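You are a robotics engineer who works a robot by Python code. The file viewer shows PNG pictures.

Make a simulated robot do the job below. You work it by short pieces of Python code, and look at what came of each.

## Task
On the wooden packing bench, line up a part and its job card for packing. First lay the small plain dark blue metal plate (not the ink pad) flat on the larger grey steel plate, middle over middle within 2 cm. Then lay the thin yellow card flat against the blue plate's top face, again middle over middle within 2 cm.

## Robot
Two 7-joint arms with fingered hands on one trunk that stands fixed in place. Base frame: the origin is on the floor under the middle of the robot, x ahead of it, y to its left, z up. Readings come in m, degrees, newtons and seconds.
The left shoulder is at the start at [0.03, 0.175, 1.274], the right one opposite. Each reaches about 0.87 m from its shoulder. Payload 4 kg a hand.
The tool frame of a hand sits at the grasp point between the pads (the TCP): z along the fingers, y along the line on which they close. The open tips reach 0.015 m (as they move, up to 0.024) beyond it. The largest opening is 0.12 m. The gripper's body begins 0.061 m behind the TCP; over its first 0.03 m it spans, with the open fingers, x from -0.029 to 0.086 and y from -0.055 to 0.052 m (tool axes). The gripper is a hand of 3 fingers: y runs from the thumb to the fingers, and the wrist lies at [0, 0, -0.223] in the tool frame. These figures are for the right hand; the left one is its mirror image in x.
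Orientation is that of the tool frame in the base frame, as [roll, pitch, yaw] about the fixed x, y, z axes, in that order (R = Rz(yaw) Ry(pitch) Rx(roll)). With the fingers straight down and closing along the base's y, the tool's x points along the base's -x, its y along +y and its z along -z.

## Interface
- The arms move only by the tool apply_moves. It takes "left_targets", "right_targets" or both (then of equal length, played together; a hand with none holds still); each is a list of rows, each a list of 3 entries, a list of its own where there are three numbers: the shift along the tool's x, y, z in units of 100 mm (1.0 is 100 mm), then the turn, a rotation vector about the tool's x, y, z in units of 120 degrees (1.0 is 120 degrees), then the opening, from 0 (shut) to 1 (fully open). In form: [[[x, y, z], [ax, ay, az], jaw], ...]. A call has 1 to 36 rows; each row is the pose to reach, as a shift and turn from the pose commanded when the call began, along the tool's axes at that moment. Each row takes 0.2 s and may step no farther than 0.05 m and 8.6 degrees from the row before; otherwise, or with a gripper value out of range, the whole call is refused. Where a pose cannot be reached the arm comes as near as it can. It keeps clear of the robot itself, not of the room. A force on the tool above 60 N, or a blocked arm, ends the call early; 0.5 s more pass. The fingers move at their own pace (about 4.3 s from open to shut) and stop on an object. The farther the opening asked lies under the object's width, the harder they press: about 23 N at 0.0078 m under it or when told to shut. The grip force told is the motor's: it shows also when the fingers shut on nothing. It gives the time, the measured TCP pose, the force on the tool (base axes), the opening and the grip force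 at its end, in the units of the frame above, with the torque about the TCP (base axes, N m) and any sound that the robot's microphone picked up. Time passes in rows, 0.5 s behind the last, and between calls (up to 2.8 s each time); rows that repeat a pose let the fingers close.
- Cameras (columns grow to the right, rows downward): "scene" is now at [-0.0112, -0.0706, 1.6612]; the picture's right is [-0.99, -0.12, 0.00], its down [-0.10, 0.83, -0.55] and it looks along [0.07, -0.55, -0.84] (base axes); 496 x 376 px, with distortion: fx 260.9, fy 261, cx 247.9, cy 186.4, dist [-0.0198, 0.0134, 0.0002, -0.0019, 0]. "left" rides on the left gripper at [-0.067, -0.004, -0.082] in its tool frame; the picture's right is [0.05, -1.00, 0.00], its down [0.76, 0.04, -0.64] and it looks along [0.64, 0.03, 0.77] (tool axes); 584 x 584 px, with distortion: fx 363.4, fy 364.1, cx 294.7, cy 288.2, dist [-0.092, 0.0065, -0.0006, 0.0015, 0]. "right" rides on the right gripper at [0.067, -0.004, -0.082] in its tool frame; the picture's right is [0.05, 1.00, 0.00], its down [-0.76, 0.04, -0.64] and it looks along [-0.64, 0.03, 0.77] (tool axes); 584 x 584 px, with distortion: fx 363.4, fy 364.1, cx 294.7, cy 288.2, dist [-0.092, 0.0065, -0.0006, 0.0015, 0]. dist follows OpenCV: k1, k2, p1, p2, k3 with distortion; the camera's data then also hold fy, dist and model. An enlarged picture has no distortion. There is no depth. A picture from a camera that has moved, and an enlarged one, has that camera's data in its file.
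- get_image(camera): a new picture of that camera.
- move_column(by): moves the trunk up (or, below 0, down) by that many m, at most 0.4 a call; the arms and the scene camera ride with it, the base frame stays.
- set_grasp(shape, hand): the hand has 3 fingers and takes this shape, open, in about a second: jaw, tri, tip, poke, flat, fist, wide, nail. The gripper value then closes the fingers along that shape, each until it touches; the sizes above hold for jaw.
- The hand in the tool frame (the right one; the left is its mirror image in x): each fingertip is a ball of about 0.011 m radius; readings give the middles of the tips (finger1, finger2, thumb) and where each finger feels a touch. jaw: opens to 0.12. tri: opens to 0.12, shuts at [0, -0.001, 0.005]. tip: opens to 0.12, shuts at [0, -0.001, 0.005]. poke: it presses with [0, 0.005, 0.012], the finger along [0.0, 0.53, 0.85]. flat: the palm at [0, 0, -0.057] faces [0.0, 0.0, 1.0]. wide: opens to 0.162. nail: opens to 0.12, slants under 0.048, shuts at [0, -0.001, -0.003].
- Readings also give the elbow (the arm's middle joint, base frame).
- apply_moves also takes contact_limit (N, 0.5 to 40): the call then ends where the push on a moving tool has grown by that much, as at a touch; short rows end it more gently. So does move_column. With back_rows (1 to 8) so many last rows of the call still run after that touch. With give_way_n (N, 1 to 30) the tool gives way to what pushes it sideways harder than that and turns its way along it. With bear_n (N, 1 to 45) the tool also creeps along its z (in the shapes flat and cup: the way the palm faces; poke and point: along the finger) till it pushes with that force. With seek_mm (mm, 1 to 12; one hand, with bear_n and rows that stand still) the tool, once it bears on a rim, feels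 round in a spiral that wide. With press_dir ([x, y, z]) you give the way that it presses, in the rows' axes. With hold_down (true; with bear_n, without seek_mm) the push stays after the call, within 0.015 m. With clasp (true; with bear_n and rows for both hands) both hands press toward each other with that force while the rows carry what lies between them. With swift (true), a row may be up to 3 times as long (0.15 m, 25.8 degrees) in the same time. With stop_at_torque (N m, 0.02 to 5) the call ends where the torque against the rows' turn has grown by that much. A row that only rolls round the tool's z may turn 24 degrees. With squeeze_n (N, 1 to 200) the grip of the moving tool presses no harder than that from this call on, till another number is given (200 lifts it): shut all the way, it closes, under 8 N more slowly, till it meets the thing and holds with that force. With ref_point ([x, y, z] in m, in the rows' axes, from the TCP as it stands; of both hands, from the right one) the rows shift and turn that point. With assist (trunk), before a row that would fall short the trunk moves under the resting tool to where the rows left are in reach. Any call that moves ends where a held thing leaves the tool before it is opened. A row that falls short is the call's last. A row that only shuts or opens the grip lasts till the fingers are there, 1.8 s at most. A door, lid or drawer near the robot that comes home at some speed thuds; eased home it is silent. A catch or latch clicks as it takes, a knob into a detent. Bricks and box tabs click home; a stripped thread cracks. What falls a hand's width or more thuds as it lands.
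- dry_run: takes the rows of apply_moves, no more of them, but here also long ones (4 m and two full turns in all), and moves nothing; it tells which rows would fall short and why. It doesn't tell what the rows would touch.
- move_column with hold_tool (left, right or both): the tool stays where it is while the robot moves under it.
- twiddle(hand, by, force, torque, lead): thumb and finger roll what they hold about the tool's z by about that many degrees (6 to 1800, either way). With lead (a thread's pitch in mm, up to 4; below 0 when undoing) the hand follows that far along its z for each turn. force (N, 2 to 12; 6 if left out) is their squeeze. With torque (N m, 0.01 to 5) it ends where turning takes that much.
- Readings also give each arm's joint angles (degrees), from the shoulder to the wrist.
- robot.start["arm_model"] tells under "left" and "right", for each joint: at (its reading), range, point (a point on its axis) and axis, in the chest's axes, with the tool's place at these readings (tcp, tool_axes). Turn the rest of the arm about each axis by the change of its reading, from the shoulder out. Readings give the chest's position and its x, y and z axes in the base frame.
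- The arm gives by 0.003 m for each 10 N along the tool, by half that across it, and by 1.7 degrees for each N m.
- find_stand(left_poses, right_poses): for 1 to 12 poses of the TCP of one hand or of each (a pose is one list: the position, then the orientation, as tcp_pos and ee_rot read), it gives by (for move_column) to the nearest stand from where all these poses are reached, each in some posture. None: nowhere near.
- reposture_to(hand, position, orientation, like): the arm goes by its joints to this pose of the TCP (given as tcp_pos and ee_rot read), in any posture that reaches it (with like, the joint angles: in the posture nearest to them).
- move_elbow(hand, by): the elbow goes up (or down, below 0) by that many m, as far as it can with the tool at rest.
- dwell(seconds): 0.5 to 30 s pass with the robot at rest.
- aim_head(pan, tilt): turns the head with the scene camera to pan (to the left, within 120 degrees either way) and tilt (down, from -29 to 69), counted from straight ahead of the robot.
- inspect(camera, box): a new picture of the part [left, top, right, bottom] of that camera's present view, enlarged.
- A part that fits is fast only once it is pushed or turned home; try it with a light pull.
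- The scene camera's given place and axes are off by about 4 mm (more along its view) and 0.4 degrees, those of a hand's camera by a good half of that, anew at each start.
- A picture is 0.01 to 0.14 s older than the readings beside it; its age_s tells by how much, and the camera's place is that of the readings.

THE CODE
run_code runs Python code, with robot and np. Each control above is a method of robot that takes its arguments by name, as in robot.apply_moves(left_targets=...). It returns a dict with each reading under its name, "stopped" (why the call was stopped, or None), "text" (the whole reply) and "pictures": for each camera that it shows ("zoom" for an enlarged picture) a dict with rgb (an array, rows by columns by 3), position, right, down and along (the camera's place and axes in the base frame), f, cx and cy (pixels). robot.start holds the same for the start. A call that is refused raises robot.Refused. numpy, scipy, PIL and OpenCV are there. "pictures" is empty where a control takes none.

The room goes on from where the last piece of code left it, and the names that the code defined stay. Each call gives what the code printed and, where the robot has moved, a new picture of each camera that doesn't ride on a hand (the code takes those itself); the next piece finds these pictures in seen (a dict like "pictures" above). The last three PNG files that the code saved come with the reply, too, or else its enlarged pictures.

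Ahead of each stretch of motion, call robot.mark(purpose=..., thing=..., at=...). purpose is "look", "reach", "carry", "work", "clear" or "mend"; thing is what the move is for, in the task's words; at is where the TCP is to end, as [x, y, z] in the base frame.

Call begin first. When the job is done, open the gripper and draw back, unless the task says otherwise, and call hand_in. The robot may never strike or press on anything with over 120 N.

Request:
begin()

```text
The code runs in /workdir/runs/start0.
t: 0.0
left_tcp_pos: [0.5138, -0.0494, 1.1911]
left_ee_rot: [-179.9, 0.1, 180.0]
left_ft_force: [-0.5, -0.3, 1.0]
left_ft_torque: [0.0, -0.02, -0.02]
left_finger_gap: 0.12
left_finger_force: 0.1
left_shape: jaw
left_fingertips: [[-0.0154, 0.071, 0.0048], [0.0148, 0.0705, 0.0045], [0.0002, -0.0723, 0.0029]]
left_joint angles: [-31.6, 48.5, -5.7, 75.3, -14.7, 66.4, 124.6]
left_elbow: [0.2653, 0.1087, 1.5016]
right_tcp_pos: [0.037, -0.4587, 1.1297]
right_ee_rot: [-179.9, 0.1, 180.0]
right_ft_force: [0.3, 0.2, -0.5]
right_ft_torque: [0.02, -0.02, -0.02]
right_finger_gap: 0.1199
right_finger_force: 0.0
right_shape: jaw
right_fingertips: [[0.0149, 0.0694, 0.0052], [-0.0149, 0.0705, 0.0049], [0.0009, -0.0719, 0.0037]]
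right_joint angles: [9.7, -29.3, -62.3, 138.7, -47.4, 44.9, -131.6]
right_elbow: [-0.1215, -0.282, 1.5504]
trunk travel left (down, up): [-0.336, 0.204]
chest position: [0.0011, 0.0012, 1.2726]
chest axes: [[1.0, 0.0, -0.0002], [0.0, 1.0, 0.0], [0.0002, 0.0, 1.0]]
head pan, tilt: [-83.1, 56.6]
at 0 s; pictures: scene
```

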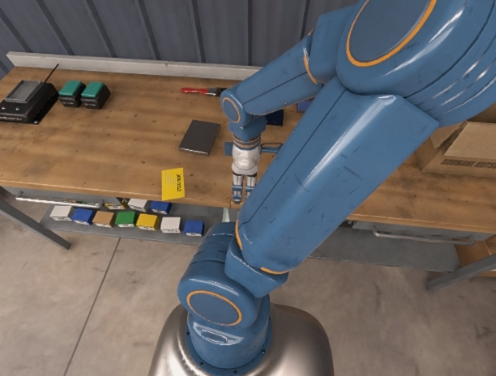

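```python
from PIL import Image
import cv2, json
def save(p,name,scale=1):
    im=Image.fromarray(p['rgb'])
    if scale!=1: im=im.resize((int(im.width*scale),int(im.height*scale)),Image.LANCZOS)
    im.save(name)
print({k:v for k,v in robot.start.items() if k not in('pictures','text')})
s=robot.get_image(camera='scene')['pictures']['scene']
print({k:v for k,v in s.items() if k!='rgb'})
save(s,'s.png',2.5)
r=robot.get_image(camera='right')['pictures']['right']
print({k:v for k,v in r.items() if k!='rgb'})
save(r,'r.png',1.5)
l=robot.get_image(camera='left')['pictures']['left']
save(l,'l.png',1)
```

```text
{'stopped': None, 't': 0.0, 'left_tcp_pos': [0.5138, -0.0494, 1.1911], 'left_ee_rot': [-179.9, 0.1, 180.0], 'left_ft_force': [-0.5, -0.3, 1.0], 'left_ft_torque': [0.0, -0.02, -0.02], 'left_finger_gap': 0.12, 'left_finger_force': 0.1, 'left_shape': 'jaw', 'left_fingertips': [[-0.0154, 0.071, 0.0048], [0.0148, 0.0705, 0.0045], [0.0002, -0.0723, 0.0029]], 'left_joint angles': [-31.6, 48.5, -5.7, 75.3, -14.7, 66.4, 124.6], 'left_elbow': [0.2653, 0.1087, 1.5016], 'right_tcp_pos': [0.037, -0.4587, 1.1297], 'right_ee_rot': [-179.9, 0.1, 180.0], 'right_ft_force': [0.3, 0.2, -0.5], 'right_ft_torque': [0.02, -0.02, -0.02], 'right_finger_gap': 0.1199, 'right_finger_force': 0.0, 'right_shape': 'jaw', 'right_fingertips': [[0.0149, 0.0694, 0.0052], [-0.0149, 0.0705, 0.0049], [0.0009, -0.0719, 0.0037]], 'right_joint angles': [9.7, -29.3, -62.3, 138.7, -47.4, 44.9, -131.6], 'right_elbow': [-0.1215, -0.282, 1.5504], 'trunk travel left (down, up)': [-0.336, 0.204], 'chest position': [0.0011, 0.0012, 1.2726], 'chest axes': [[1.0, 0.0, -0.0002], [0.0, 1.0, 0.0], [0.0002, 0.0, 1.0]], 'head pan, tilt': [-83.1, 56.6], 'arm_model': {'left': {'at': [-31.61, 48.47, -5.73, 75.34, -14.72, 66.44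, 124.56], 'range': [[-129.0, 129.0], [-84.0, 118.0], [-147.0, 147.0], [2.0, 147.0], [-164.0, 164.0], [-115.0, 115.0], [-172.0, 172.0]], 'point': [[0.0298, 0.1202, -0.1501], [0.0297, 0.1751, 0.0002], [0.0934, 0.161, 0.0758], [0.264, 0.11, 0.2303], [0.3548, 0.0586, 0.2231], [0.5127, -0.05, 0.1398], [0.5128, -0.05, 0.0698]], 'axis': [[-0.0002, 0.3429, 0.9394], [0.5242, 0.8, -0.2919], [-0.6374, 0.1412, -0.7575], [0.4652, 0.8542, -0.2322], [-0.7556, 0.5198, 0.3986], [0.5671, 0.8236, 0.0009], [-0.0015, -0.0001, 1.0]], 'slides': [False, False, False, False, False, False, False], 'tcp': [0.513, -0.05, -0.0828], 'tool_axes': [[-1.0, -0.0001, -0.0015], [-0.0001, 1.0, 0.0001], [0.0015, 0.0001, -1.0]]}, 'right': {'at': [9.69, -29.26, -62.32, 138.66, -47.38, 44.87, -131.64], 'range': [[-129.0, 129.0], [-84.0, 118.0], [-147.0, 147.0], [2.0, 147.0], [-164.0, 164.0], [-115.0, 115.0], [-172.0, 172.0]], 'point': [[0.0298, -0.1201, -0.1501], [0.0297, -0.175, 0.0002], [-0.0184, -0.1971, 0.0848], [-0.1217, -0.2834, 0.2784], [-0.0745, -0.3608, 0.2259], [0.0356, -0.4587, 0.0779], [0.0357, -0.4587, 0.0079]], 'axis': [[0.0002, 0.3429, -0.9394], [0.1683, 0.926, 0.338], [-0.482, -0.2218, 0.8476], [0.8396, 0.1596, 0.5193], [0.5274, -0.4688, -0.7086], [0.6645, 0.7473, 0.0001], [0.0002, -0.0001, -1.0]], 'slides': [False, False, False, False, False, False, False], 'tcp': [0.0357, -0.4587, -0.1447], 'tool_axes': [[-1.0, 0.0, -0.0002], [0.0, 1.0, -0.0001], [0.0002, -0.0001, -1.0]]}}}
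{'position': array([-0.0112, -0.0706,  1.6612]), 'right': array([-9.928e-01, -1.198e-01,  2.000e-04]), 'down': array([-0.1001,  0.8291, -0.5501]), 'along': array([ 0.0657, -0.5462, -0.8351]), 'f': 260.9, 'cx': 247.9, 'cy': 186.4, 'fy': 261.0, 'dist': array([-0.0198,  0.0134,  0.0002, -0.0019,  0.    ]), 'model': 'radial', 'age_s': 0.119}
{'position': array([-0.0296, -0.4621,  1.2135]), 'right': array([-0.0542,  0.9985, -0.    ]), 'down': array([0.7651, 0.0415, 0.6425]), 'along': array([ 0.6415,  0.0349, -0.7663]), 'f': 363.4, 'cx': 294.7, 'cy': 288.2, 'fy': 364.1, 'dist': array([-0.092 ,  0.0065, -0.0006,  0.0015,  0.    ]), 'model': 'radial', 'age_s': 0.127}
at 0 s; pictures: s.png, r.png, l.png
```

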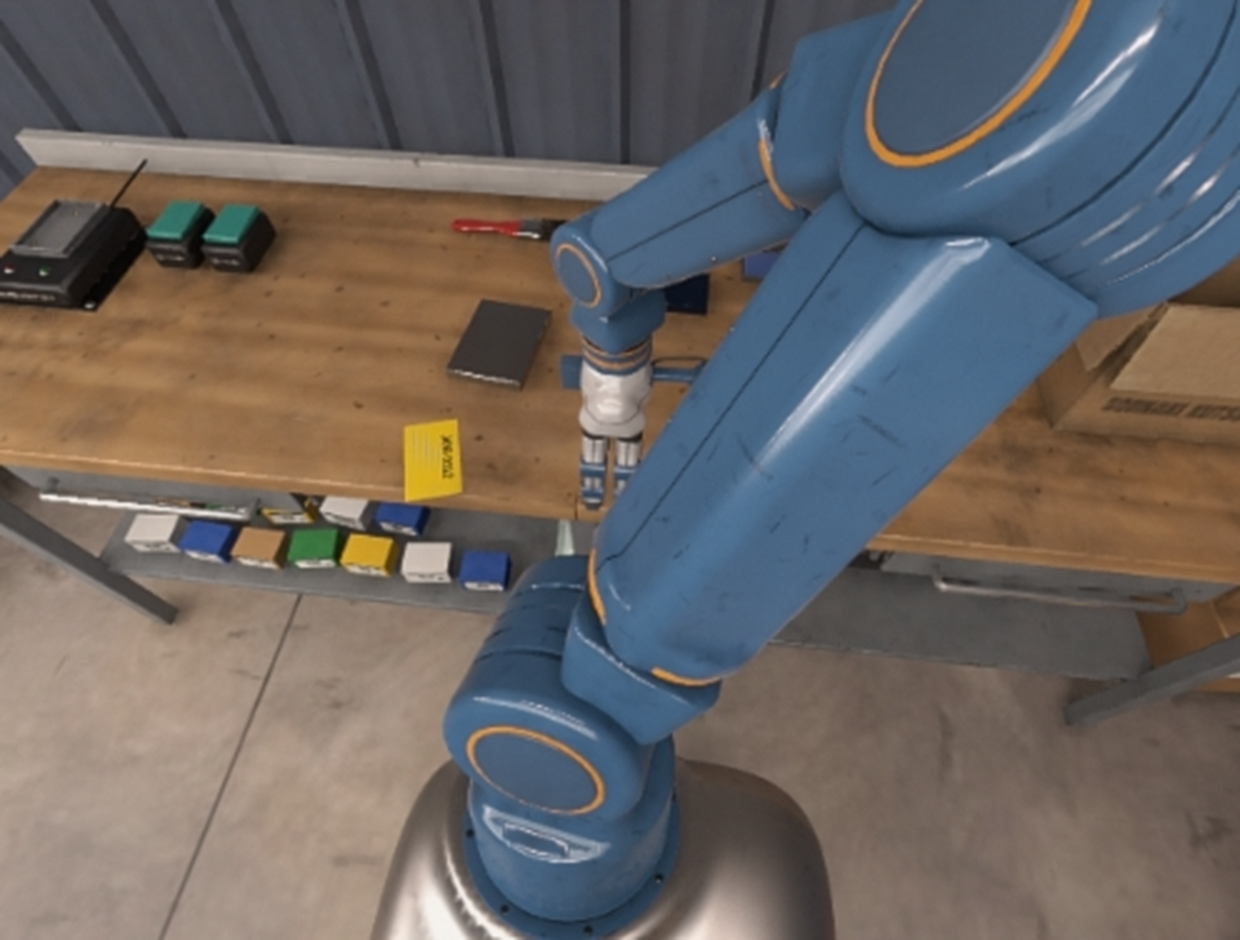

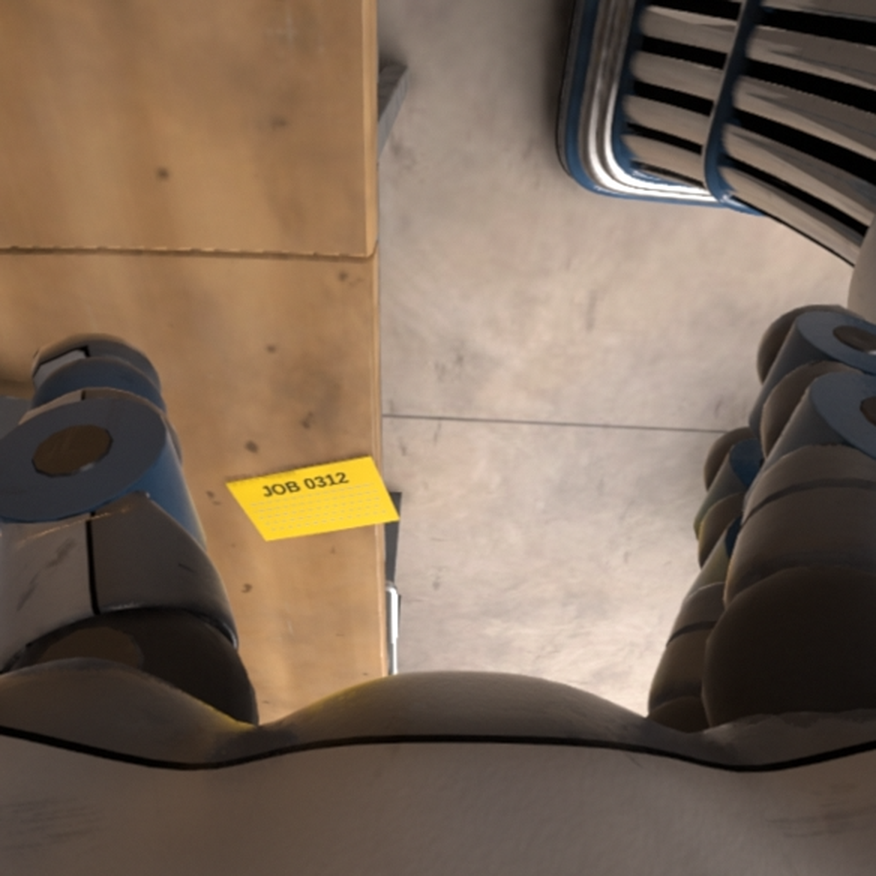

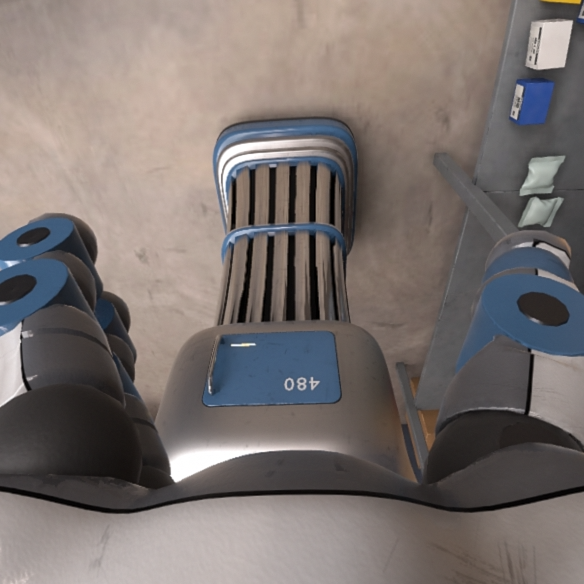

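```python
z1=robot.inspect(camera='scene',box=[245,80,325,150])['pictures']['zoom']
z2=robot.inspect(camera='scene',box=[165,105,235,170])['pictures']['zoom']
z3=robot.inspect(camera='scene',box=[140,155,205,215])['pictures']['zoom']
for i,z in enumerate([z1,z2,z3]):
    print(z['rgb'].shape,{k:v for k,v in z.items() if k!='rgb'}); save(z,f'z{i}.png')
```

```text
(375, 496, 3) {'position': array([-0.0112, -0.0706,  1.6612]), 'right': array([-9.928e-01, -1.198e-01,  2.000e-04]), 'down': array([-0.1001,  0.8291, -0.5501]), 'along': array([ 0.0657, -0.5462, -0.8351]), 'f': 1387.1, 'cx': 49.3, 'cy': 568.5, 'age_s': 0.119}
(375, 496, 3) {'position': array([-0.0112, -0.0706,  1.6612]), 'right': array([-9.928e-01, -1.198e-01,  2.000e-04]), 'down': array([-0.1001,  0.8291, -0.5501]), 'along': array([ 0.0657, -0.5462, -0.8351]), 'f': 1501.1, 'cx': 523.8, 'cy': 469.4, 'age_s': 0.119}
(375, 496, 3) {'position': array([-0.0112, -0.0706,  1.6612]), 'right': array([-9.928e-01, -1.198e-01,  2.000e-04]), 'down': array([-0.1001,  0.8291, -0.5501]), 'along': array([ 0.0657, -0.5462, -0.8351]), 'f': 1628.9, 'cx': 718.9, 'cy': 196.1, 'age_s': 0.119}
at 0 s; pictures: z0.png, z1.png, z2.png
```

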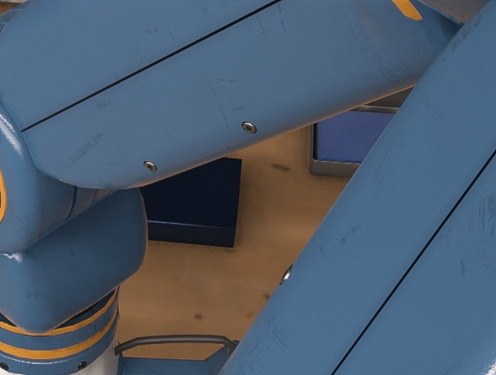

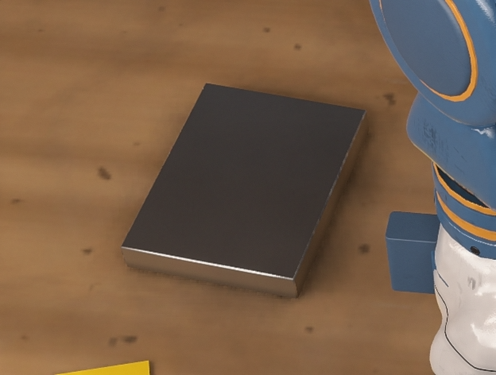

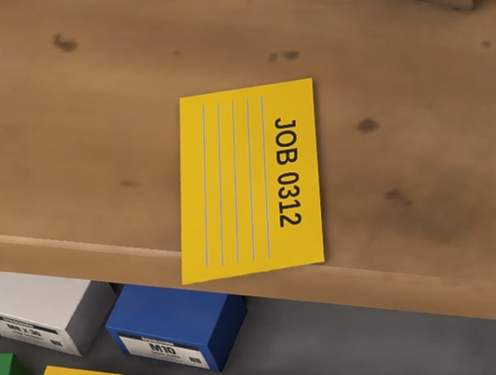

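```python
def ray(p,uv):
    u,v=uv
    if 'dist' in p and p['dist'] is not None:
        K=np.array([[p['f'],0,p['cx']],[0,p.get('fy',p['f']),p['cy']],[0,0,1.]])
        x,y=cv2.undistortPoints(np.array([[[u,v]]],float),K,np.array(p['dist'],float)).ravel()
    else:
        x=(u-p['cx'])/p['f']; y=(v-p['cy'])/p.get('fy',p['f'])
    d=np.array(p['along'])+x*np.array(p['right'])+y*np.array(p['down'])
    return np.array(p['position']),d/np.linalg.norm(d)
def onz(p,uv,z):
    o,d=ray(p,uv); return o+d*(z-o[2])/d[2]
def tri(rays):
    A=np.zeros((3,3));b=np.zeros(3)
    for o,d in rays:
        M=np.eye(3)-np.outer(d,d);A+=M;b+=M@o
    x=np.linalg.solve(A,b)
    return x,[float(np.linalg.norm(np.cross(x-o,d))) for o,d in rays]
def proj(p,X):
    X=np.atleast_2d(X)-np.array(p['position'])
    c=np.stack([X@p['right'],X@p['down'],X@p['along']],1)
    K=np.array([[p['f'],0,p['cx']],[0,p.get('fy',p['f']),p['cy']],[0,0,1.]])
    d=np.array(p['dist'],float) if p.get('dist') is not None else np.zeros(5)
    return cv2.projectPoints(c,np.zeros(3),np.zeros(3),K,d)[0].reshape(-1,2)
def yellow_quad(p):
    hsv=cv2.cvtColor(p['rgb'],cv2.COLOR_RGB2HSV)
    m=((hsv[...,0]>21)&(hsv[...,0]<35)&(hsv[...,1]>150)&(hsv[...,2]>120)).astype(np.uint8)
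    cs,_=cv2.findContours(m,cv2.RETR_EXTERNAL,cv2.CHAIN_APPROX_NONE)
    c=max(cs,key=cv2.contourArea)
    h=cv2.convexHull(c)
    for e in np.linspace(1,15,30):
        a=cv2.approxPolyDP(h,e,True)
        if len(a)==4: break
    return a.reshape(-1,2)
zr=robot.inspect(camera='right',box=[130,270,290,390])['pictures']['zoom']
save(zr,'zr.png')
print(yellow_quad(zr),yellow_quad(z3))
```

```text
[[498 345]
 [180 398]
 [ 81 261]
 [431 196]] [[311  79]
 [323 260]
 [183 283]
 [180  99]]
at 0 s; pictures: zr.png
```

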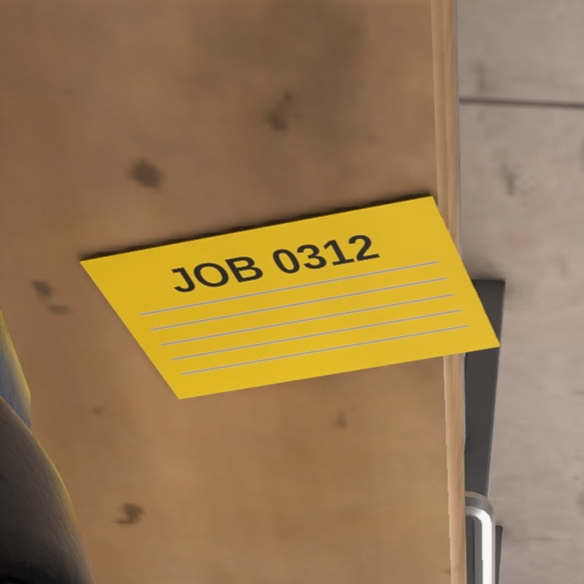

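```python
np.set_printoptions(precision=4,suppress=True)
A=[(312,78),(324,261.5),(182.5,284),(180,98)]
B=[(80,261),(432,196),(499.5,346),(179.5,399)]
C=[]
for a,b in zip(A,B):
    x,e=tri([ray(z3,a),ray(zr,b)]);C.append(x);print(x,e)
C=np.array(C)
print([np.linalg.norm(C[i]-C[(i+1)%4]) for i in range(4)])
for a,b in [((367,125),(146,173)),((66,42),(130,514))]:
    print(tri([ray(z3,a),ray(zr,b)]))
zt=C[:,2].mean()
print('edge',[onz(z3,p,zt) for p in [(0,236),(170,252),(330,268),(496,283)]])
print('edge r',[onz(zr,p,zt) for p in [(430,0),(436,190),(444,360),(449,580)]])
print('steel',[onz(z2,p,zt+.014) for p in [(206,84),(365,110),(294,278),(122,246)]], onz(z2,(296,297),zt), onz(z2,(126,265),zt))
print('blue',[onz(z1,p,zt+.014) for p in [(242,159),(236,228),(147,221)]], onz(z1,(234,247),zt))
print('ink',[onz(z1,p,zt) for p in [(309,174),(350,178)]])
```

```text
[ 0.2965 -0.6234  0.9   ] [0.0009498107890601833, 0.0009498107890605398]
[ 0.2578 -0.5009  0.9011] [0.001320052473118913, 0.0013200524731191146]
[ 0.3302 -0.4782  0.9015] [0.0017262249801692615, 0.00172622498016923]
[ 0.3692 -0.6002  0.9004] [0.001412433580304931, 0.0014124335803051067]
[np.float64(0.12847171493720058), np.float64(0.07586121171892891), np.float64(0.12810750748029884), np.float64(0.07635123366716506)]
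(array([ 0.2571, -0.5953,  0.8973]), [0.0005180785084549512, 0.0005180785084549066])
(array([ 0.4505, -0.634 ,  0.8981]), [0.0013046689712539106, 0.001304668971253848])
edge [array([ 0.4381, -0.4945,  0.9007]), array([ 0.3421, -0.4957,  0.9007]), array([ 0.2528, -0.4962,  0.9007]), array([ 0.1614, -0.4978,  0.9007])]
edge r [array([ 0.182 , -0.5002,  0.9007]), array([ 0.2568, -0.5006,  0.9007]), array([ 0.3419, -0.5   ,  0.9007]), array([ 0.4917, -0.5013,  0.9007])]
steel [array([ 0.3132, -0.8599,  0.9147]), array([ 0.1954, -0.8474,  0.9147]), array([ 0.2137, -0.6888,  0.9147]), array([ 0.332 , -0.7024,  0.9147])] [ 0.2133 -0.6846  0.9007] [ 0.3313 -0.6981  0.9007]
blue [array([-0.0586, -0.9668,  0.9147]), array([-0.0574, -0.8873,  0.9147]), array([ 0.0111, -0.8867,  0.9147])] [-0.0577 -0.8813  0.9007]
ink [array([-0.114 , -0.9721,  0.9007]), array([-0.1469, -0.9713,  0.9007])]
at 0 s; pictures: none, as the robot has not moved
```

```python
from scipy.spatial.transform import Rotation as Rot, Slerp
from scipy.optimize import least_squares
M=robot.start['arm_model']['right']
q0=np.array(M['at']);P=np.array(M['point']);AX=np.array(M['axis']);RNG=np.array(M['range'])
def fk(q,full=False):
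    R=np.eye(3);t=np.zeros(3);pts=[]
    for i in range(7):
        pts.append(R@P[i]+t)
        Ri=Rot.from_rotvec(AX[i]/np.linalg.norm(AX[i])*np.radians(q[i]-q0[i])).as_matrix()
        t=R@(P[i]-Ri@P[i])+t;R=R@Ri
    p=R@np.array(M['tcp'])+t;Rt=R@np.array(M['tool_axes']).T
    return (p,Rt,np.array(pts)) if full else (p,Rt)
def ik(p,R,cz,qi,w=1e-4):
    pc=np.array(p)-np.array([0.0011,0.0012,cz])
    def f(q):
        a,b=fk(q);return np.r_[a-pc,0.3*Rot.from_matrix(b@R.T).as_rotvec(),w*np.radians(q-qi)]
    r=least_squares(f,np.clip(qi,RNG[:,0]+1,RNG[:,1]-1),bounds=(RNG[:,0],RNG[:,1]))
    return r.x,np.linalg.norm(r.fun[:6])
def eul(R): return Rot.from_matrix(R).as_euler('xyz',degrees=True)
def Rof(e): return Rot.from_euler('xyz',e,degrees=True).as_matrix()
def R_plate(az,tilt):  # camera on top, lean 'tilt' from vertical toward azimuth az
    a,t=np.radians([az,tilt]);h=np.array([np.cos(a),np.sin(a),0])
    z=h*np.sin(t)+np.array([0,0,-np.cos(t)]);x=h*np.cos(t)+np.array([0,0,np.sin(t)])
    return np.stack([x,np.cross(z,x),z],1)
def R_card(az,dn):  # thumb on top, pointing dn degrees below horizontal
    a,t=np.radians([az,dn]);h=np.array([np.cos(a),np.sin(a),0])
    z=h*np.cos(t)+np.array([0,0,-np.sin(t)]);y=-h*np.sin(t)+np.array([0,0,-np.cos(t)])
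    return np.stack([np.cross(y,z),y,z],1)
rng=np.random.default_rng(0)
def sols(p,R,cz,n=25):
    out=[]
    for i in range(n):
        q,e=ik(p,R,cz,rng.uniform(RNG[:,0],RNG[:,1]) if i else q0)
        if e<1e-3: out.append(np.r_[q,fk(q,True)[2][3]+[0,0,cz]])
    return np.array(sorted(out,key=lambda a:-a[-1]))
np.set_printoptions(precision=2,suppress=True,linewidth=150)
for name,p,R in [('blue',[-0.01,-0.92,0.915],R_plate(-90,42)),('cardpick',[0.285,-0.475,0.9],R_card(-72,13)),('cardplace',[0.20,-0.76,0.94],R_card(-7,14))]:
    for cz in (1.27,1.17):
        print(name,cz);print(sols(p,R,cz,16))
    print(robot.find_stand(right_poses=[list(p)+list(eul(R))])['text'])
for t in (30,35,40,45,50):
    print(t,robot.find_stand(right_poses=[[-0.01,-0.92,0.915]+list(eul(R_plate(-90,t)))])['text'])
```

```text
blue 1.27
[[  93.94   69.13    0.65   38.44 -164.    -10.86 -108.02    0.01   -0.51    1.24]
 [  93.91   69.13    0.56   38.44 -163.78  -10.87 -108.16    0.01   -0.51    1.24]
 [  92.47   69.16   -3.99   38.48   27.22   11.39   64.71    0.01   -0.51    1.24]
 [  92.36   69.17   -4.34   38.48   28.01   11.44   64.21    0.01   -0.51    1.24]
 [  96.58   69.33    9.     38.47   -5.34   10.6    86.22   -0.     -0.51    1.24]
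 [  88.28   69.92  -17.47   38.44 -126.5   -14.23 -130.04    0.03   -0.51    1.24]
 [ 101.79   70.9    26.25   38.45  134.99  -13.02  -68.94   -0.02   -0.5     1.23]
 [ 102.87   71.43   30.05   38.47  -51.81   13.95  114.54   -0.03   -0.5     1.23]
 [ -76.29  -71.86 -147.     38.57  -56.86   14.71  117.     -0.03   -0.5     1.23]
 [  84.02   71.78  -32.18   38.44 -106.1   -18.53 -137.55    0.04   -0.51    1.23]
 [ -96.23  -71.85  147.     38.59   75.12   18.77   41.94    0.05   -0.51    1.23]
 [  83.44   72.14  -34.32   38.44 -103.62  -19.22 -138.11    0.05   -0.51    1.23]
 [  78.68   76.68  -55.06   38.44  -83.34  -26.18 -139.2     0.07   -0.5     1.21]
 [ -68.07  -83.98 -100.44   38.55   73.22  -30.29  -57.13   -0.06   -0.49    1.19]
 [ 111.96   84.33   80.59   38.47 -107.51   30.64  122.54   -0.06   -0.49    1.19]
 [  75.31   88.77  -93.97   38.43  -53.13  -38.8  -129.84    0.08   -0.49    1.17]]
blue 1.17
[[  88.85   53.63  -11.76   52.81   41.12   14.64   55.47    0.03   -0.5     1.23]
 [  88.13   53.76  -13.43   52.81   44.11   15.07   53.65    0.03   -0.5     1.23]
 [ 102.79   54.51   20.61   52.8   -32.68   13.65  106.91   -0.02   -0.5     1.23]
 [  84.02   54.88  -23.28   52.77 -120.75  -18.07 -134.51    0.05   -0.5     1.22]
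 [ -99.81  -56.52  147.     52.87   71.31   21.56   40.55    0.06   -0.5     1.22]
 [-100.09  -56.66  146.28   52.87   72.11   21.83   40.3     0.06   -0.5     1.22]
 [  77.65   58.13  -39.99   52.82   78.53   24.34   38.71    0.07   -0.5     1.21]
 [  73.54   61.91  -53.05   52.77  -89.68  -29.91 -142.4     0.09   -0.5     1.2 ]
 [-108.94  -65.39  117.1    52.87   98.47   34.37   38.11    0.1    -0.5     1.18]
 [ -60.99  -84.    -75.79   52.87 -122.46   48.83  121.62   -0.1    -0.48    1.11]]
by: -0.2
cardpick 1.27
[[  21.62   82.5   -21.26  120.05 -133.16   95.54   24.12    0.34   -0.31    1.23]
 [   7.41   89.79  -32.78  120.04   55.24  -82.24 -145.17    0.36   -0.22    1.22]
 [  -0.73   95.68  -39.01  120.04   59.38  -73.19 -139.24    0.36   -0.17    1.21]
 [  -2.65   97.27  -40.43  120.04   60.28  -70.89 -137.83    0.36   -0.16    1.2 ]
 [  -5.76   99.99  -42.66  120.04   61.67  -67.05 -135.55    0.35   -0.14    1.19]
 [ 102.45  102.93   44.82  120.06  144.06  106.62  -67.55   -0.01   -0.44    1.07]
 [ 115.59  117.16   52.76  120.03  -48.76  -92.97   97.4    -0.07   -0.37    1.02]]
cardpick 1.17
[[  23.97   63.26  -15.82  136.66 -137.73  101.02   17.14    0.31   -0.34    1.24]
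 [   3.79   72.01  -33.84  136.66   49.94  -85.13 -147.67    0.35   -0.24    1.23]
 [   3.59   72.11  -33.98  136.66 -129.98   84.96   32.44    0.35   -0.24    1.23]
 [ -34.93  118.    -62.5   136.66 -136.09   35.08   81.31    0.28    0.01    1.06]
 [ 102.     93.99   52.72  136.68  151.67  115.    -75.4    -0.01   -0.47    1.02]
 [ 108.97  103.9    57.57  136.68  143.39  108.08  -87.04   -0.05   -0.43    0.97]
 [ 113.71  111.49   60.48  136.65  -41.5  -102.14   85.41   -0.06   -0.4     0.94]]
by: 0.0
cardplace 1.27
[[  93.22   76.98   -2.88   40.09   86.19   79.76   43.9     0.01   -0.5     1.19]
 [  93.17   76.99   -3.02   40.09   86.32   79.81   43.9     0.01   -0.5     1.19]
 [  93.48   77.02   -2.09   39.99  -94.55  -79.48 -136.02    0.01   -0.5     1.19]
 [  90.37   77.38  -11.56   39.99  -85.85  -82.78 -136.03    0.02   -0.5     1.19]
 [ 103.06   79.12   27.78   40.09   56.93   69.66   47.39   -0.03   -0.49    1.19]
 [ -74.86  -80.31 -145.09   40.18   49.66   67.58   48.98   -0.04   -0.49    1.18]
 [ -97.41  -80.81  142.69   40.08  -61.95  -91.5  -133.56    0.05   -0.5     1.18]
 [ -72.82  -81.99 -137.23   40.09 -138.69  -65.57 -128.8    -0.05   -0.49    1.18]
 [  80.63   82.56  -45.06   39.99  -54.48  -93.85 -132.03    0.06   -0.49    1.17]
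 [ -70.97  -83.87 -129.48   40.18   32.8    63.83   53.67   -0.05   -0.48    1.17]
 [ -70.87  -83.99 -129.03   40.18   32.3    63.75   53.82   -0.05   -0.48    1.17]
 [ -70.92  -84.   -129.09   40.09 -147.66  -63.78 -126.16   -0.05   -0.48    1.17]
 [ 112.82   91.31   74.77   40.08    4.48   61.     63.32   -0.07   -0.47    1.14]]
cardplace 1.17
[[  90.76   58.53   -7.52   60.75   89.32   82.11   41.72    0.02   -0.51    1.2 ]
 [  90.45   58.57   -8.17   60.75   89.79   82.4    41.72    0.02   -0.51    1.2 ]
 [-100.97  -62.28  147.     60.8   108.42   93.7    43.5     0.07   -0.51    1.19]
 [-100.97  -62.28  147.     60.8   108.42   93.7    43.5     0.07   -0.51    1.19]
 [ 113.4    64.82   41.97   60.69 -131.11  -61.04 -129.84   -0.07   -0.49    1.18]
 [ -66.03  -65.25 -136.58   60.75 -132.54  -60.48 -129.31   -0.07   -0.49    1.18]
 [  73.82   66.23  -46.27   60.68  -60.52  -99.69 -133.74    0.09   -0.5     1.17]
 [ -63.24  -68.04 -128.68   60.75 -140.95  -57.68 -125.84   -0.09   -0.49    1.17]
 [ -63.06  -68.25 -128.13   60.75 -141.57  -57.5  -125.58   -0.09   -0.49    1.17]
 [  71.77   68.43  -52.28   60.68  -55.11 -102.33 -132.04    0.1    -0.5     1.16]
 [  71.03   69.37  -54.64   60.68  -52.9  -103.35 -131.29    0.11   -0.5     1.16]
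 [  66.47   78.56  -74.34   60.68  -32.43 -110.81 -122.84    0.13   -0.49    1.12]
 [  65.41   89.88  -95.06   60.69   -7.45 -115.   -110.33    0.14   -0.47    1.07]
 [  78.83  112.26 -146.52   60.74 -130.1   104.69   97.38    0.07   -0.44    0.97]]
by: -0.2
30 by: None
35 by: None
40 by: -0.2
45 by: -0.2
50 by: -0.2
at 0 s; pictures: scene
```

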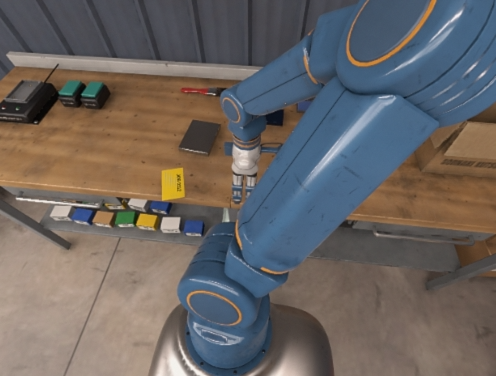

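```python
a=robot.inspect(camera='right',box=[200,280,300,380])['pictures']['zoom'];save(a,'a.png',1.5)
b=robot.inspect(camera='scene',box=[205,135,285,215])['pictures']['zoom'];save(b,'b.png',2)
c=robot.inspect(camera='scene',box=[0,150,240,260])['pictures']['zoom'];save(c,'c.png',2)
```

```text
at 0 s; pictures: a.png, b.png, c.png
```

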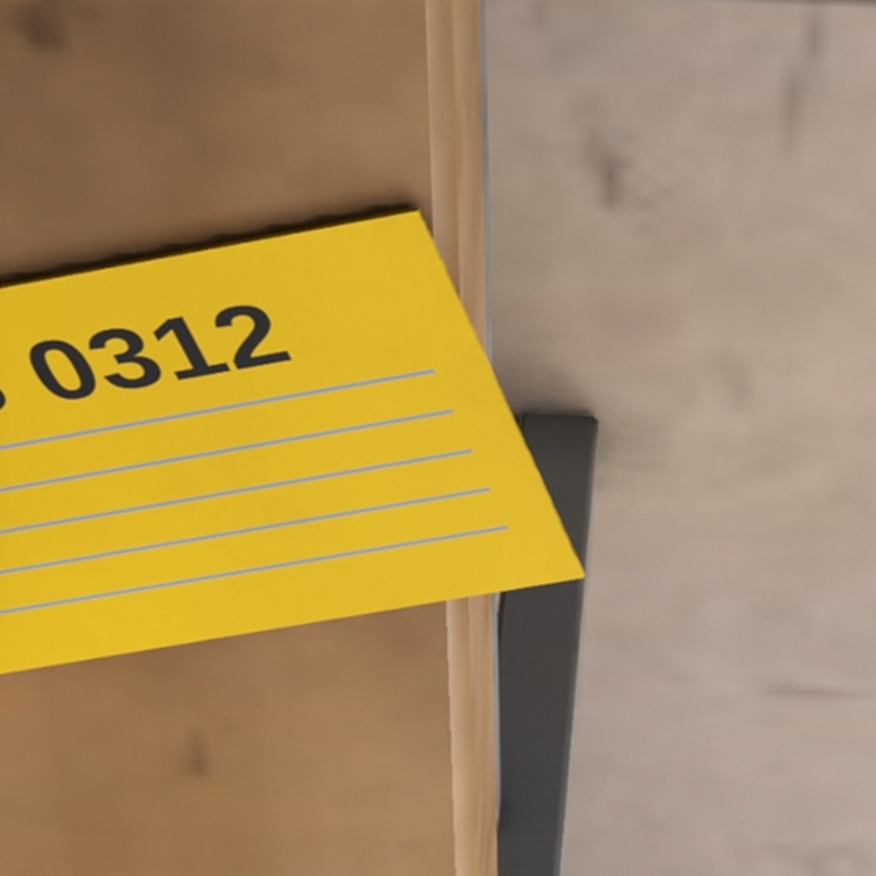

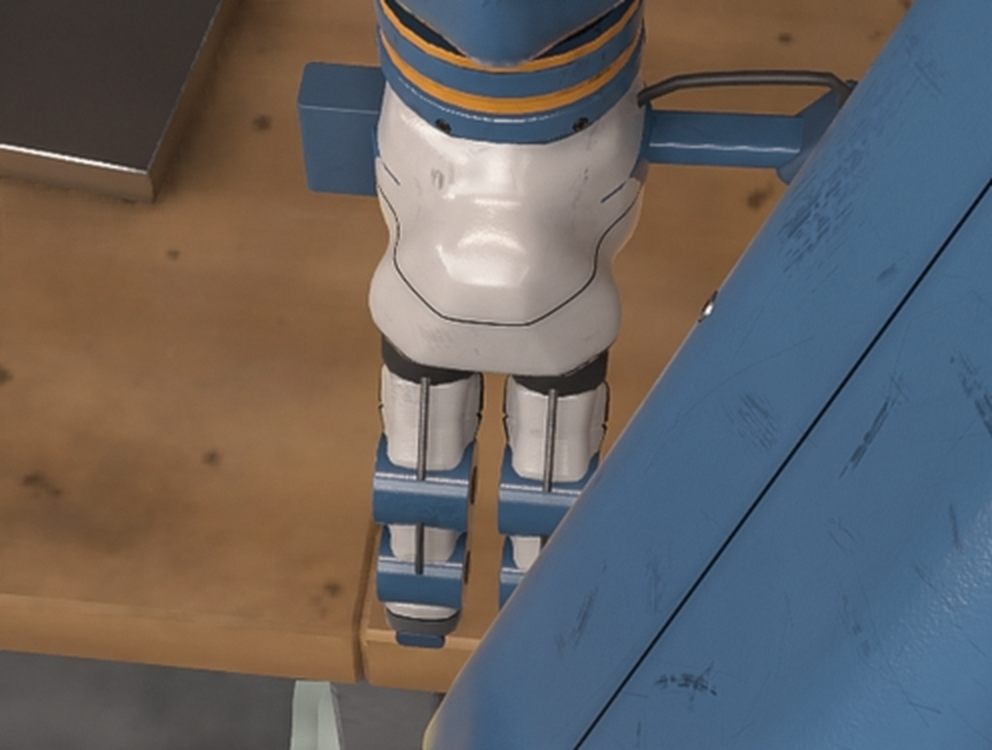

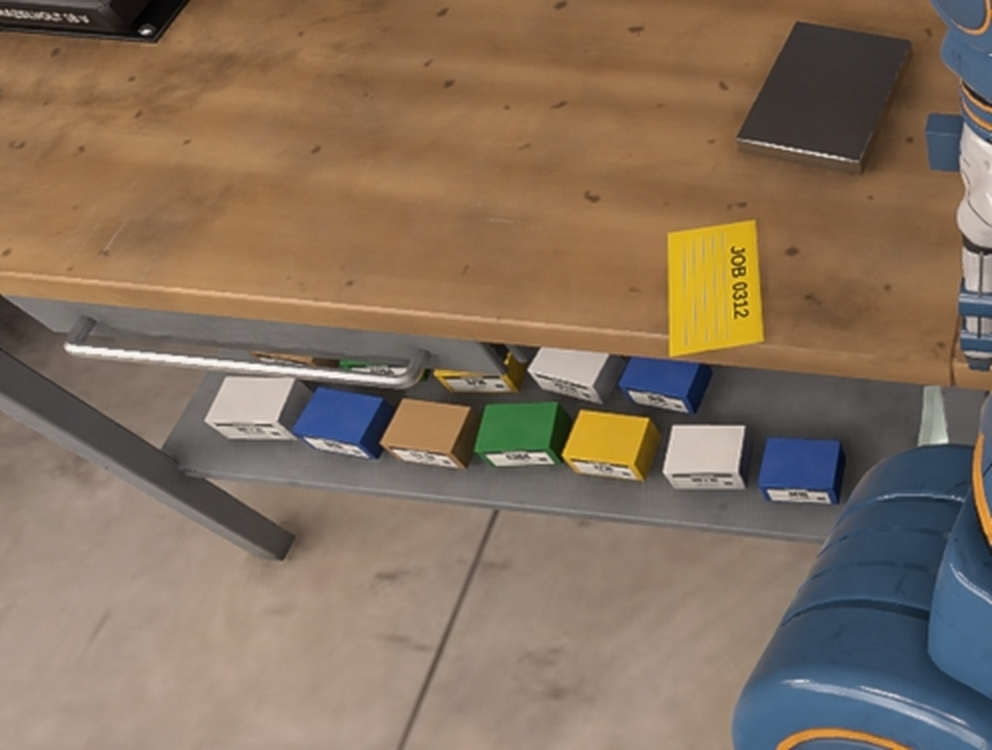

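```python
def rel(p0,R0,p,R,jaw):
    return [list(map(float,R0.T@(np.array(p)-p0)/0.1)),list(map(float,Rot.from_matrix(R0.T@R).as_rotvec(degrees=True)/120)),float(jaw)]
p0=np.array(robot.start['right_tcp_pos']);R0=Rof(robot.start['right_ee_rot'])
for t in (25,30,36,42):
    print(t,robot.dry_run(right_targets=[rel(p0,R0,[-0.01,-0.92,0.92],R_plate(-90,t),1)])['text'])
    for cz in (1.27,1.22,1.17,1.12):
        print('  ',cz,*ik([-0.01,-0.92,0.92],R_plate(-90,t),cz,np.array([84,55,-23,53,-121,-18,-134.5])))
qg,e=ik([-0.01,-0.885,1.12],R_plate(-90,38),1.2726,np.array([80,40,-25,65,-125,-22,-130.]))
print(qg,e)
for s_ in np.linspace(0,1,9):
    p,R,pts=fk(q0+(qg-q0)*s_,True);print(p+[0,0,1.2726],R[:,2],pts[3]+[0,0,1.2726])
```

```text
25 right hand would fall short: row 1 (row 1: joint 7 at its end (1 is at the shoulder); short by 0.234 m and 43.0 degrees; no clear posture reaches the last pose from here; with assist the robot looks for a place from which the rows are in reach)
right fingertips at the last pose, as now bent (base frame): [[-0.082, -0.935, 0.92], [-0.082, -0.908, 0.908], [0.06, -0.921, 0.916]]
   1.27 [  89.54   78.45  -39.53   12.86 -133.66  -44.88 -100.75] 0.022606945861579096
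   1.22 [  89.97   73.76  -35.29   12.86 -139.26  -49.6   -99.58] 0.014339811047853064
   1.17 [  89.69   69.54  -38.81   12.86 -136.56  -54.7   -99.41] 0.009444095469341768
   1.12 [  89.18   65.53  -44.83   12.85 -131.36  -59.69  -99.51] 0.007839750799226552
30 right hand would fall short: row 1 (row 1: joint 7 at its end (1 is at the shoulder); short by 0.214 m and 39.0 degrees; the last pose is in reach with the trunk moved by -0.05 m; with assist the robot looks for a place from which the rows are in reach)
right fingertips at the last pose, as now bent (base frame): [[-0.082, -0.935, 0.922], [-0.082, -0.909, 0.907], [0.06, -0.921, 0.916]]
   1.27 [  89.49   79.43  -41.19   12.85 -130.31  -40.51 -102.15] 0.010102049683968722
   1.22 [  90.25   74.41  -33.18   12.86 -140.21  -45.08 -100.25] 0.0010879372297066818
   1.17 [  85.55   64.5   -37.52   27.39 -133.62  -44.32 -107.05] 3.009945551984773e-07
   1.12 [  84.34   58.75  -38.13   30.62 -134.65  -47.39 -107.37] 2.2852681237725423e-07
36 right hand would fall short: row 1 (row 1: joint 7 at its end (1 is at the shoulder); short by 0.178 m and 33.0 degrees; another posture of the arm reaches the last pose; with assist the robot looks for a place from which the rows are in reach)
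right fingertips at the last pose, as now bent (base frame): [[-0.081, -0.935, 0.923], [-0.082, -0.91, 0.906], [0.06, -0.921, 0.916]]
   1.27 [  86.72   74.97  -33.95   25.99 -128.1   -29.   -112.96] 3.3354956925841127e-07
   1.22 [  84.01   65.22  -32.17   38.2  -126.85  -28.4  -118.91] 1.2241617741458794e-07
   1.17 [  82.3    58.35  -32.96   43.78 -127.92  -30.46 -119.53] 8.509732331726928e-08
   1.12 [  80.93   52.94  -34.75   46.13 -129.94  -33.9  -118.04] 7.616290927044718e-08
42 right hand would fall short: row 1 (row 1: joint 3, 7 at its end (1 is at the shoulder); short by 0.102 m and 19.0 degrees; another posture of the arm reaches the last pose; with assist the robot looks for a place from which the rows are in reach)
right fingertips at the last pose, as now bent (base frame): [[-0.081, -0.934, 0.925], [-0.082, -0.912, 0.905], [0.06, -0.922, 0.916]]
   1.27 [  86.89   69.34  -21.45   39.61 -119.59  -15.3  -133.7 ] 4.6296796427218255e-08
   1.22 [  85.78   60.85  -20.76   48.19 -119.71  -15.78 -135.96] 1.0033614252762546e-08
   1.17 [  83.88   54.25  -23.45   53.15 -121.2   -18.33 -134.1 ] 5.7932500677297574e-09
   1.12 [  81.61   48.91  -27.43   55.64 -123.74  -22.09 -130.4 ] 1.9025751184340218e-08
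[  77.9    38.86  -30.08   66.   -129.95  -26.   -127.2 ] 1.9849714641488565e-08
[ 0.04 -0.46  1.13] [ 0. -0. -1.] [-0.12 -0.28  1.55]
[ 0.01 -0.57  1.17] [-0.12 -0.31 -0.94] [-0.08 -0.28  1.57]
[-0.01 -0.66  1.22] [-0.2  -0.55 -0.81] [-0.03 -0.29  1.58]
[-0.01 -0.73  1.26] [-0.22 -0.71 -0.67] [ 0.01 -0.31  1.58]
[ 0.01 -0.79  1.29] [-0.18 -0.8  -0.57] [ 0.05 -0.34  1.56]
[ 0.02 -0.84  1.28] [-0.11 -0.83 -0.54] [ 0.07 -0.37  1.54]
[ 0.03 -0.87  1.25] [-0.04 -0.81 -0.58] [ 0.08 -0.41  1.5 ]
[ 0.02 -0.89  1.19] [-0.   -0.74 -0.68] [ 0.08 -0.45  1.46]
[-0.01 -0.89  1.12] [ 0.   -0.62 -0.79] [ 0.06 -0.47  1.42]
at 0 s; pictures: scene
```

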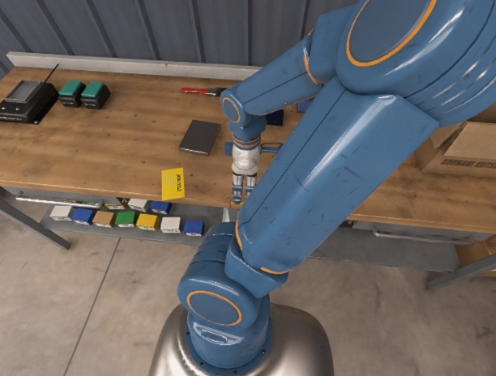

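```python
robot.mark(purpose='reach',thing='small plain dark blue metal plate',at=[-0.01,-0.92,0.92])
st=robot.reposture_to(hand='right',position=[-0.01,-0.885,1.12],orientation=list(map(float,eul(R_plate(-90,38)))),like=list(map(float,qg)))
def show(st):
    print('\n'.join(l for l in st['text'].split('\n') if not l.startswith('left')))
show(st)
r1=robot.get_image(camera='right')['pictures']['right'];save(r1,'r.png',1.5)
s1=robot.get_image(camera='scene')['pictures']['scene'];save(s1,'s.png',2)
```

```text
t: 2.9
right_tcp_pos: [-0.0099, -0.8853, 1.1206]
right_ee_rot: [-180.0, -37.9, -90.0]
right_ft_force: [-1.0, 0.1, 0.3]
right_ft_torque: [0.02, -0.01, 0.05]
right_finger_gap: 0.1199
right_finger_force: 0.0
right_shape: jaw
right_fingertips: [[0.0155, 0.0715, 0.0055], [-0.0155, 0.0708, 0.005], [0.0009, -0.0719, 0.0037]]
right_joint angles: [77.3, 39.0, -31.0, 66.4, -128.8, -26.1, -127.9]
right_elbow: [0.062, -0.4789, 1.4192]
trunk travel left (down, up): [-0.336, 0.204]
chest position: [0.0013, 0.0014, 1.2731]
chest axes: [[1.0, 0.0001, -0.0004], [-0.0001, 1.0, -0.0001], [0.0004, 0.0001, 1.0]]
head pan, tilt: [-83.1, 56.6]
at 3 s; pictures: scene, r.png, s.png
```

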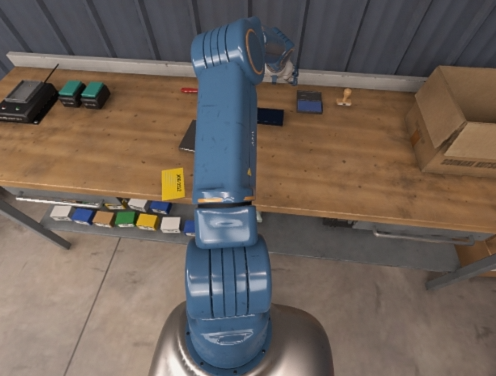

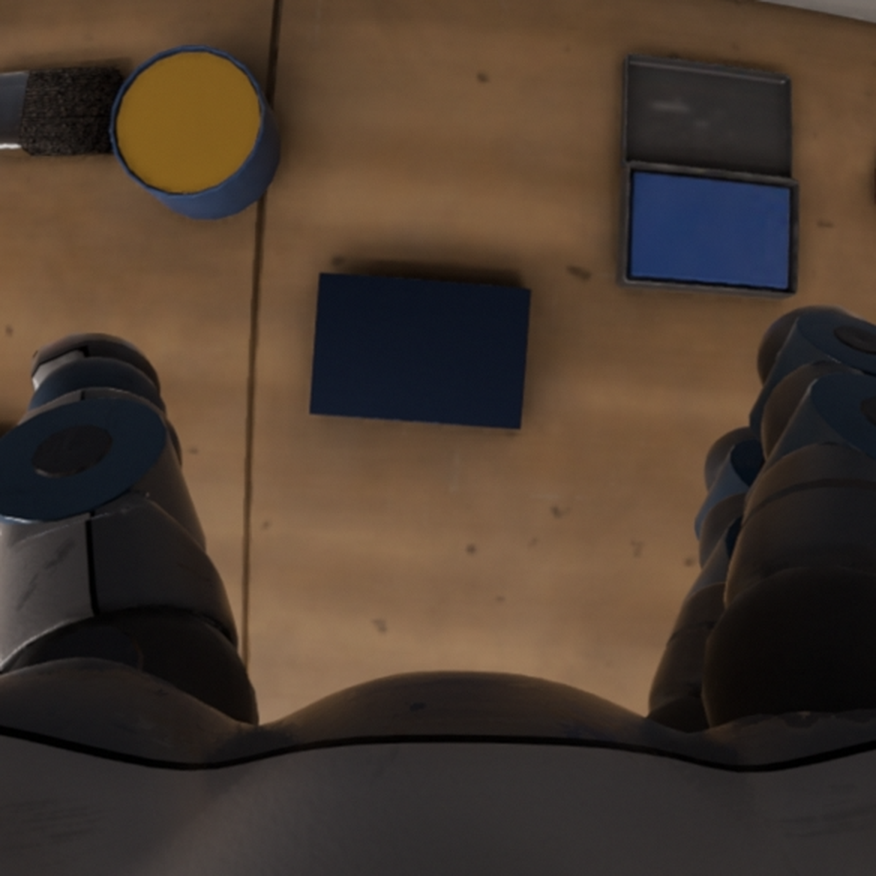

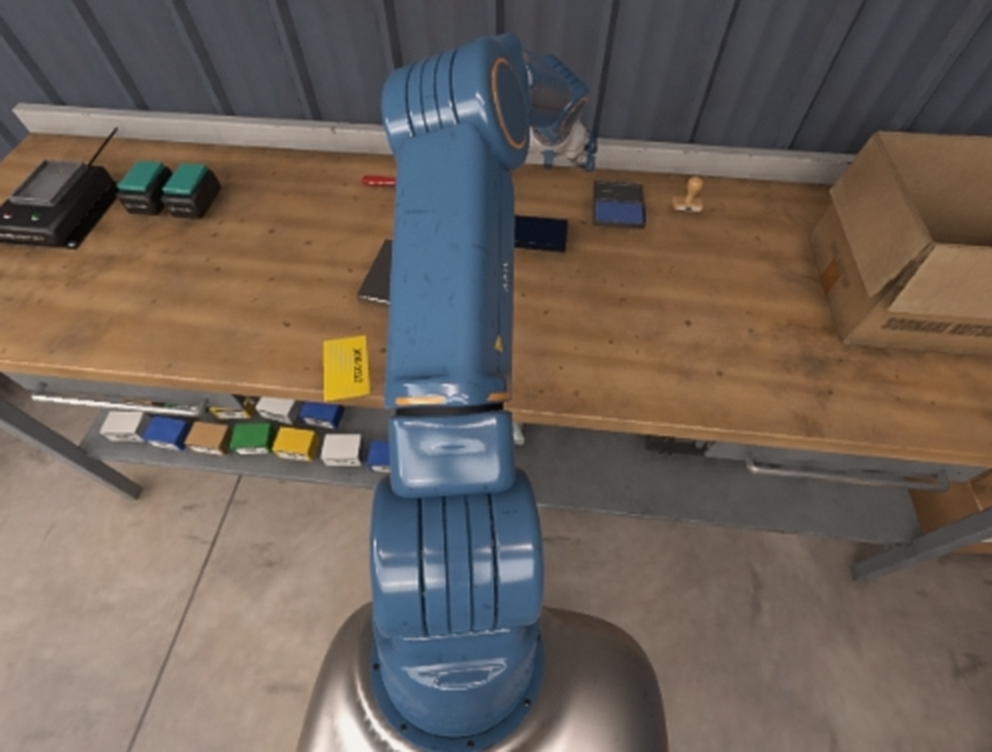

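```python
np.set_printoptions(precision=4,suppress=True,linewidth=150)
zb=robot.inspect(camera='right',box=[180,140,380,340])['pictures']['zoom']
zs=robot.inspect(camera='scene',box=[250,90,325,140])['pictures']['zoom']
def gam(p,name,g=0.55,scale=1):
    save({'rgb':(255*(p['rgb']/255.)**g).astype(np.uint8)},name,scale)
gam(zb,'zb.png',scale=2);gam(zs,'zs.png',scale=2)
Q=np.array([onz(r1,(np.array(uv)+.5)/1.5-.5,0.919) for uv in [(319,273),(531,289),(521,429),(310,413)]]);print(Q,[np.linalg.norm(Q[i]-Q[(i+1)%4]) for i in range(4)])
print('tin base',[onz(r1,np.array(uv)/1.5,0.899) for uv in [(280,150),(210,218)]])
```

```text
[[ 0.0573 -0.9641  0.919 ]
 [-0.0631 -0.9608  0.919 ]
 [-0.0609 -0.8811  0.919 ]
 [ 0.0592 -0.8851  0.919 ]] [np.float64(0.12045589052348946), np.float64(0.07978087227063077), np.float64(0.12019015619167178), np.float64(0.0790301098262071)]
tin base [array([ 0.089 , -1.0433,  0.899 ]), array([ 0.1296, -1.0003,  0.899 ])]
at 3 s; pictures: zb.png, zs.png
```

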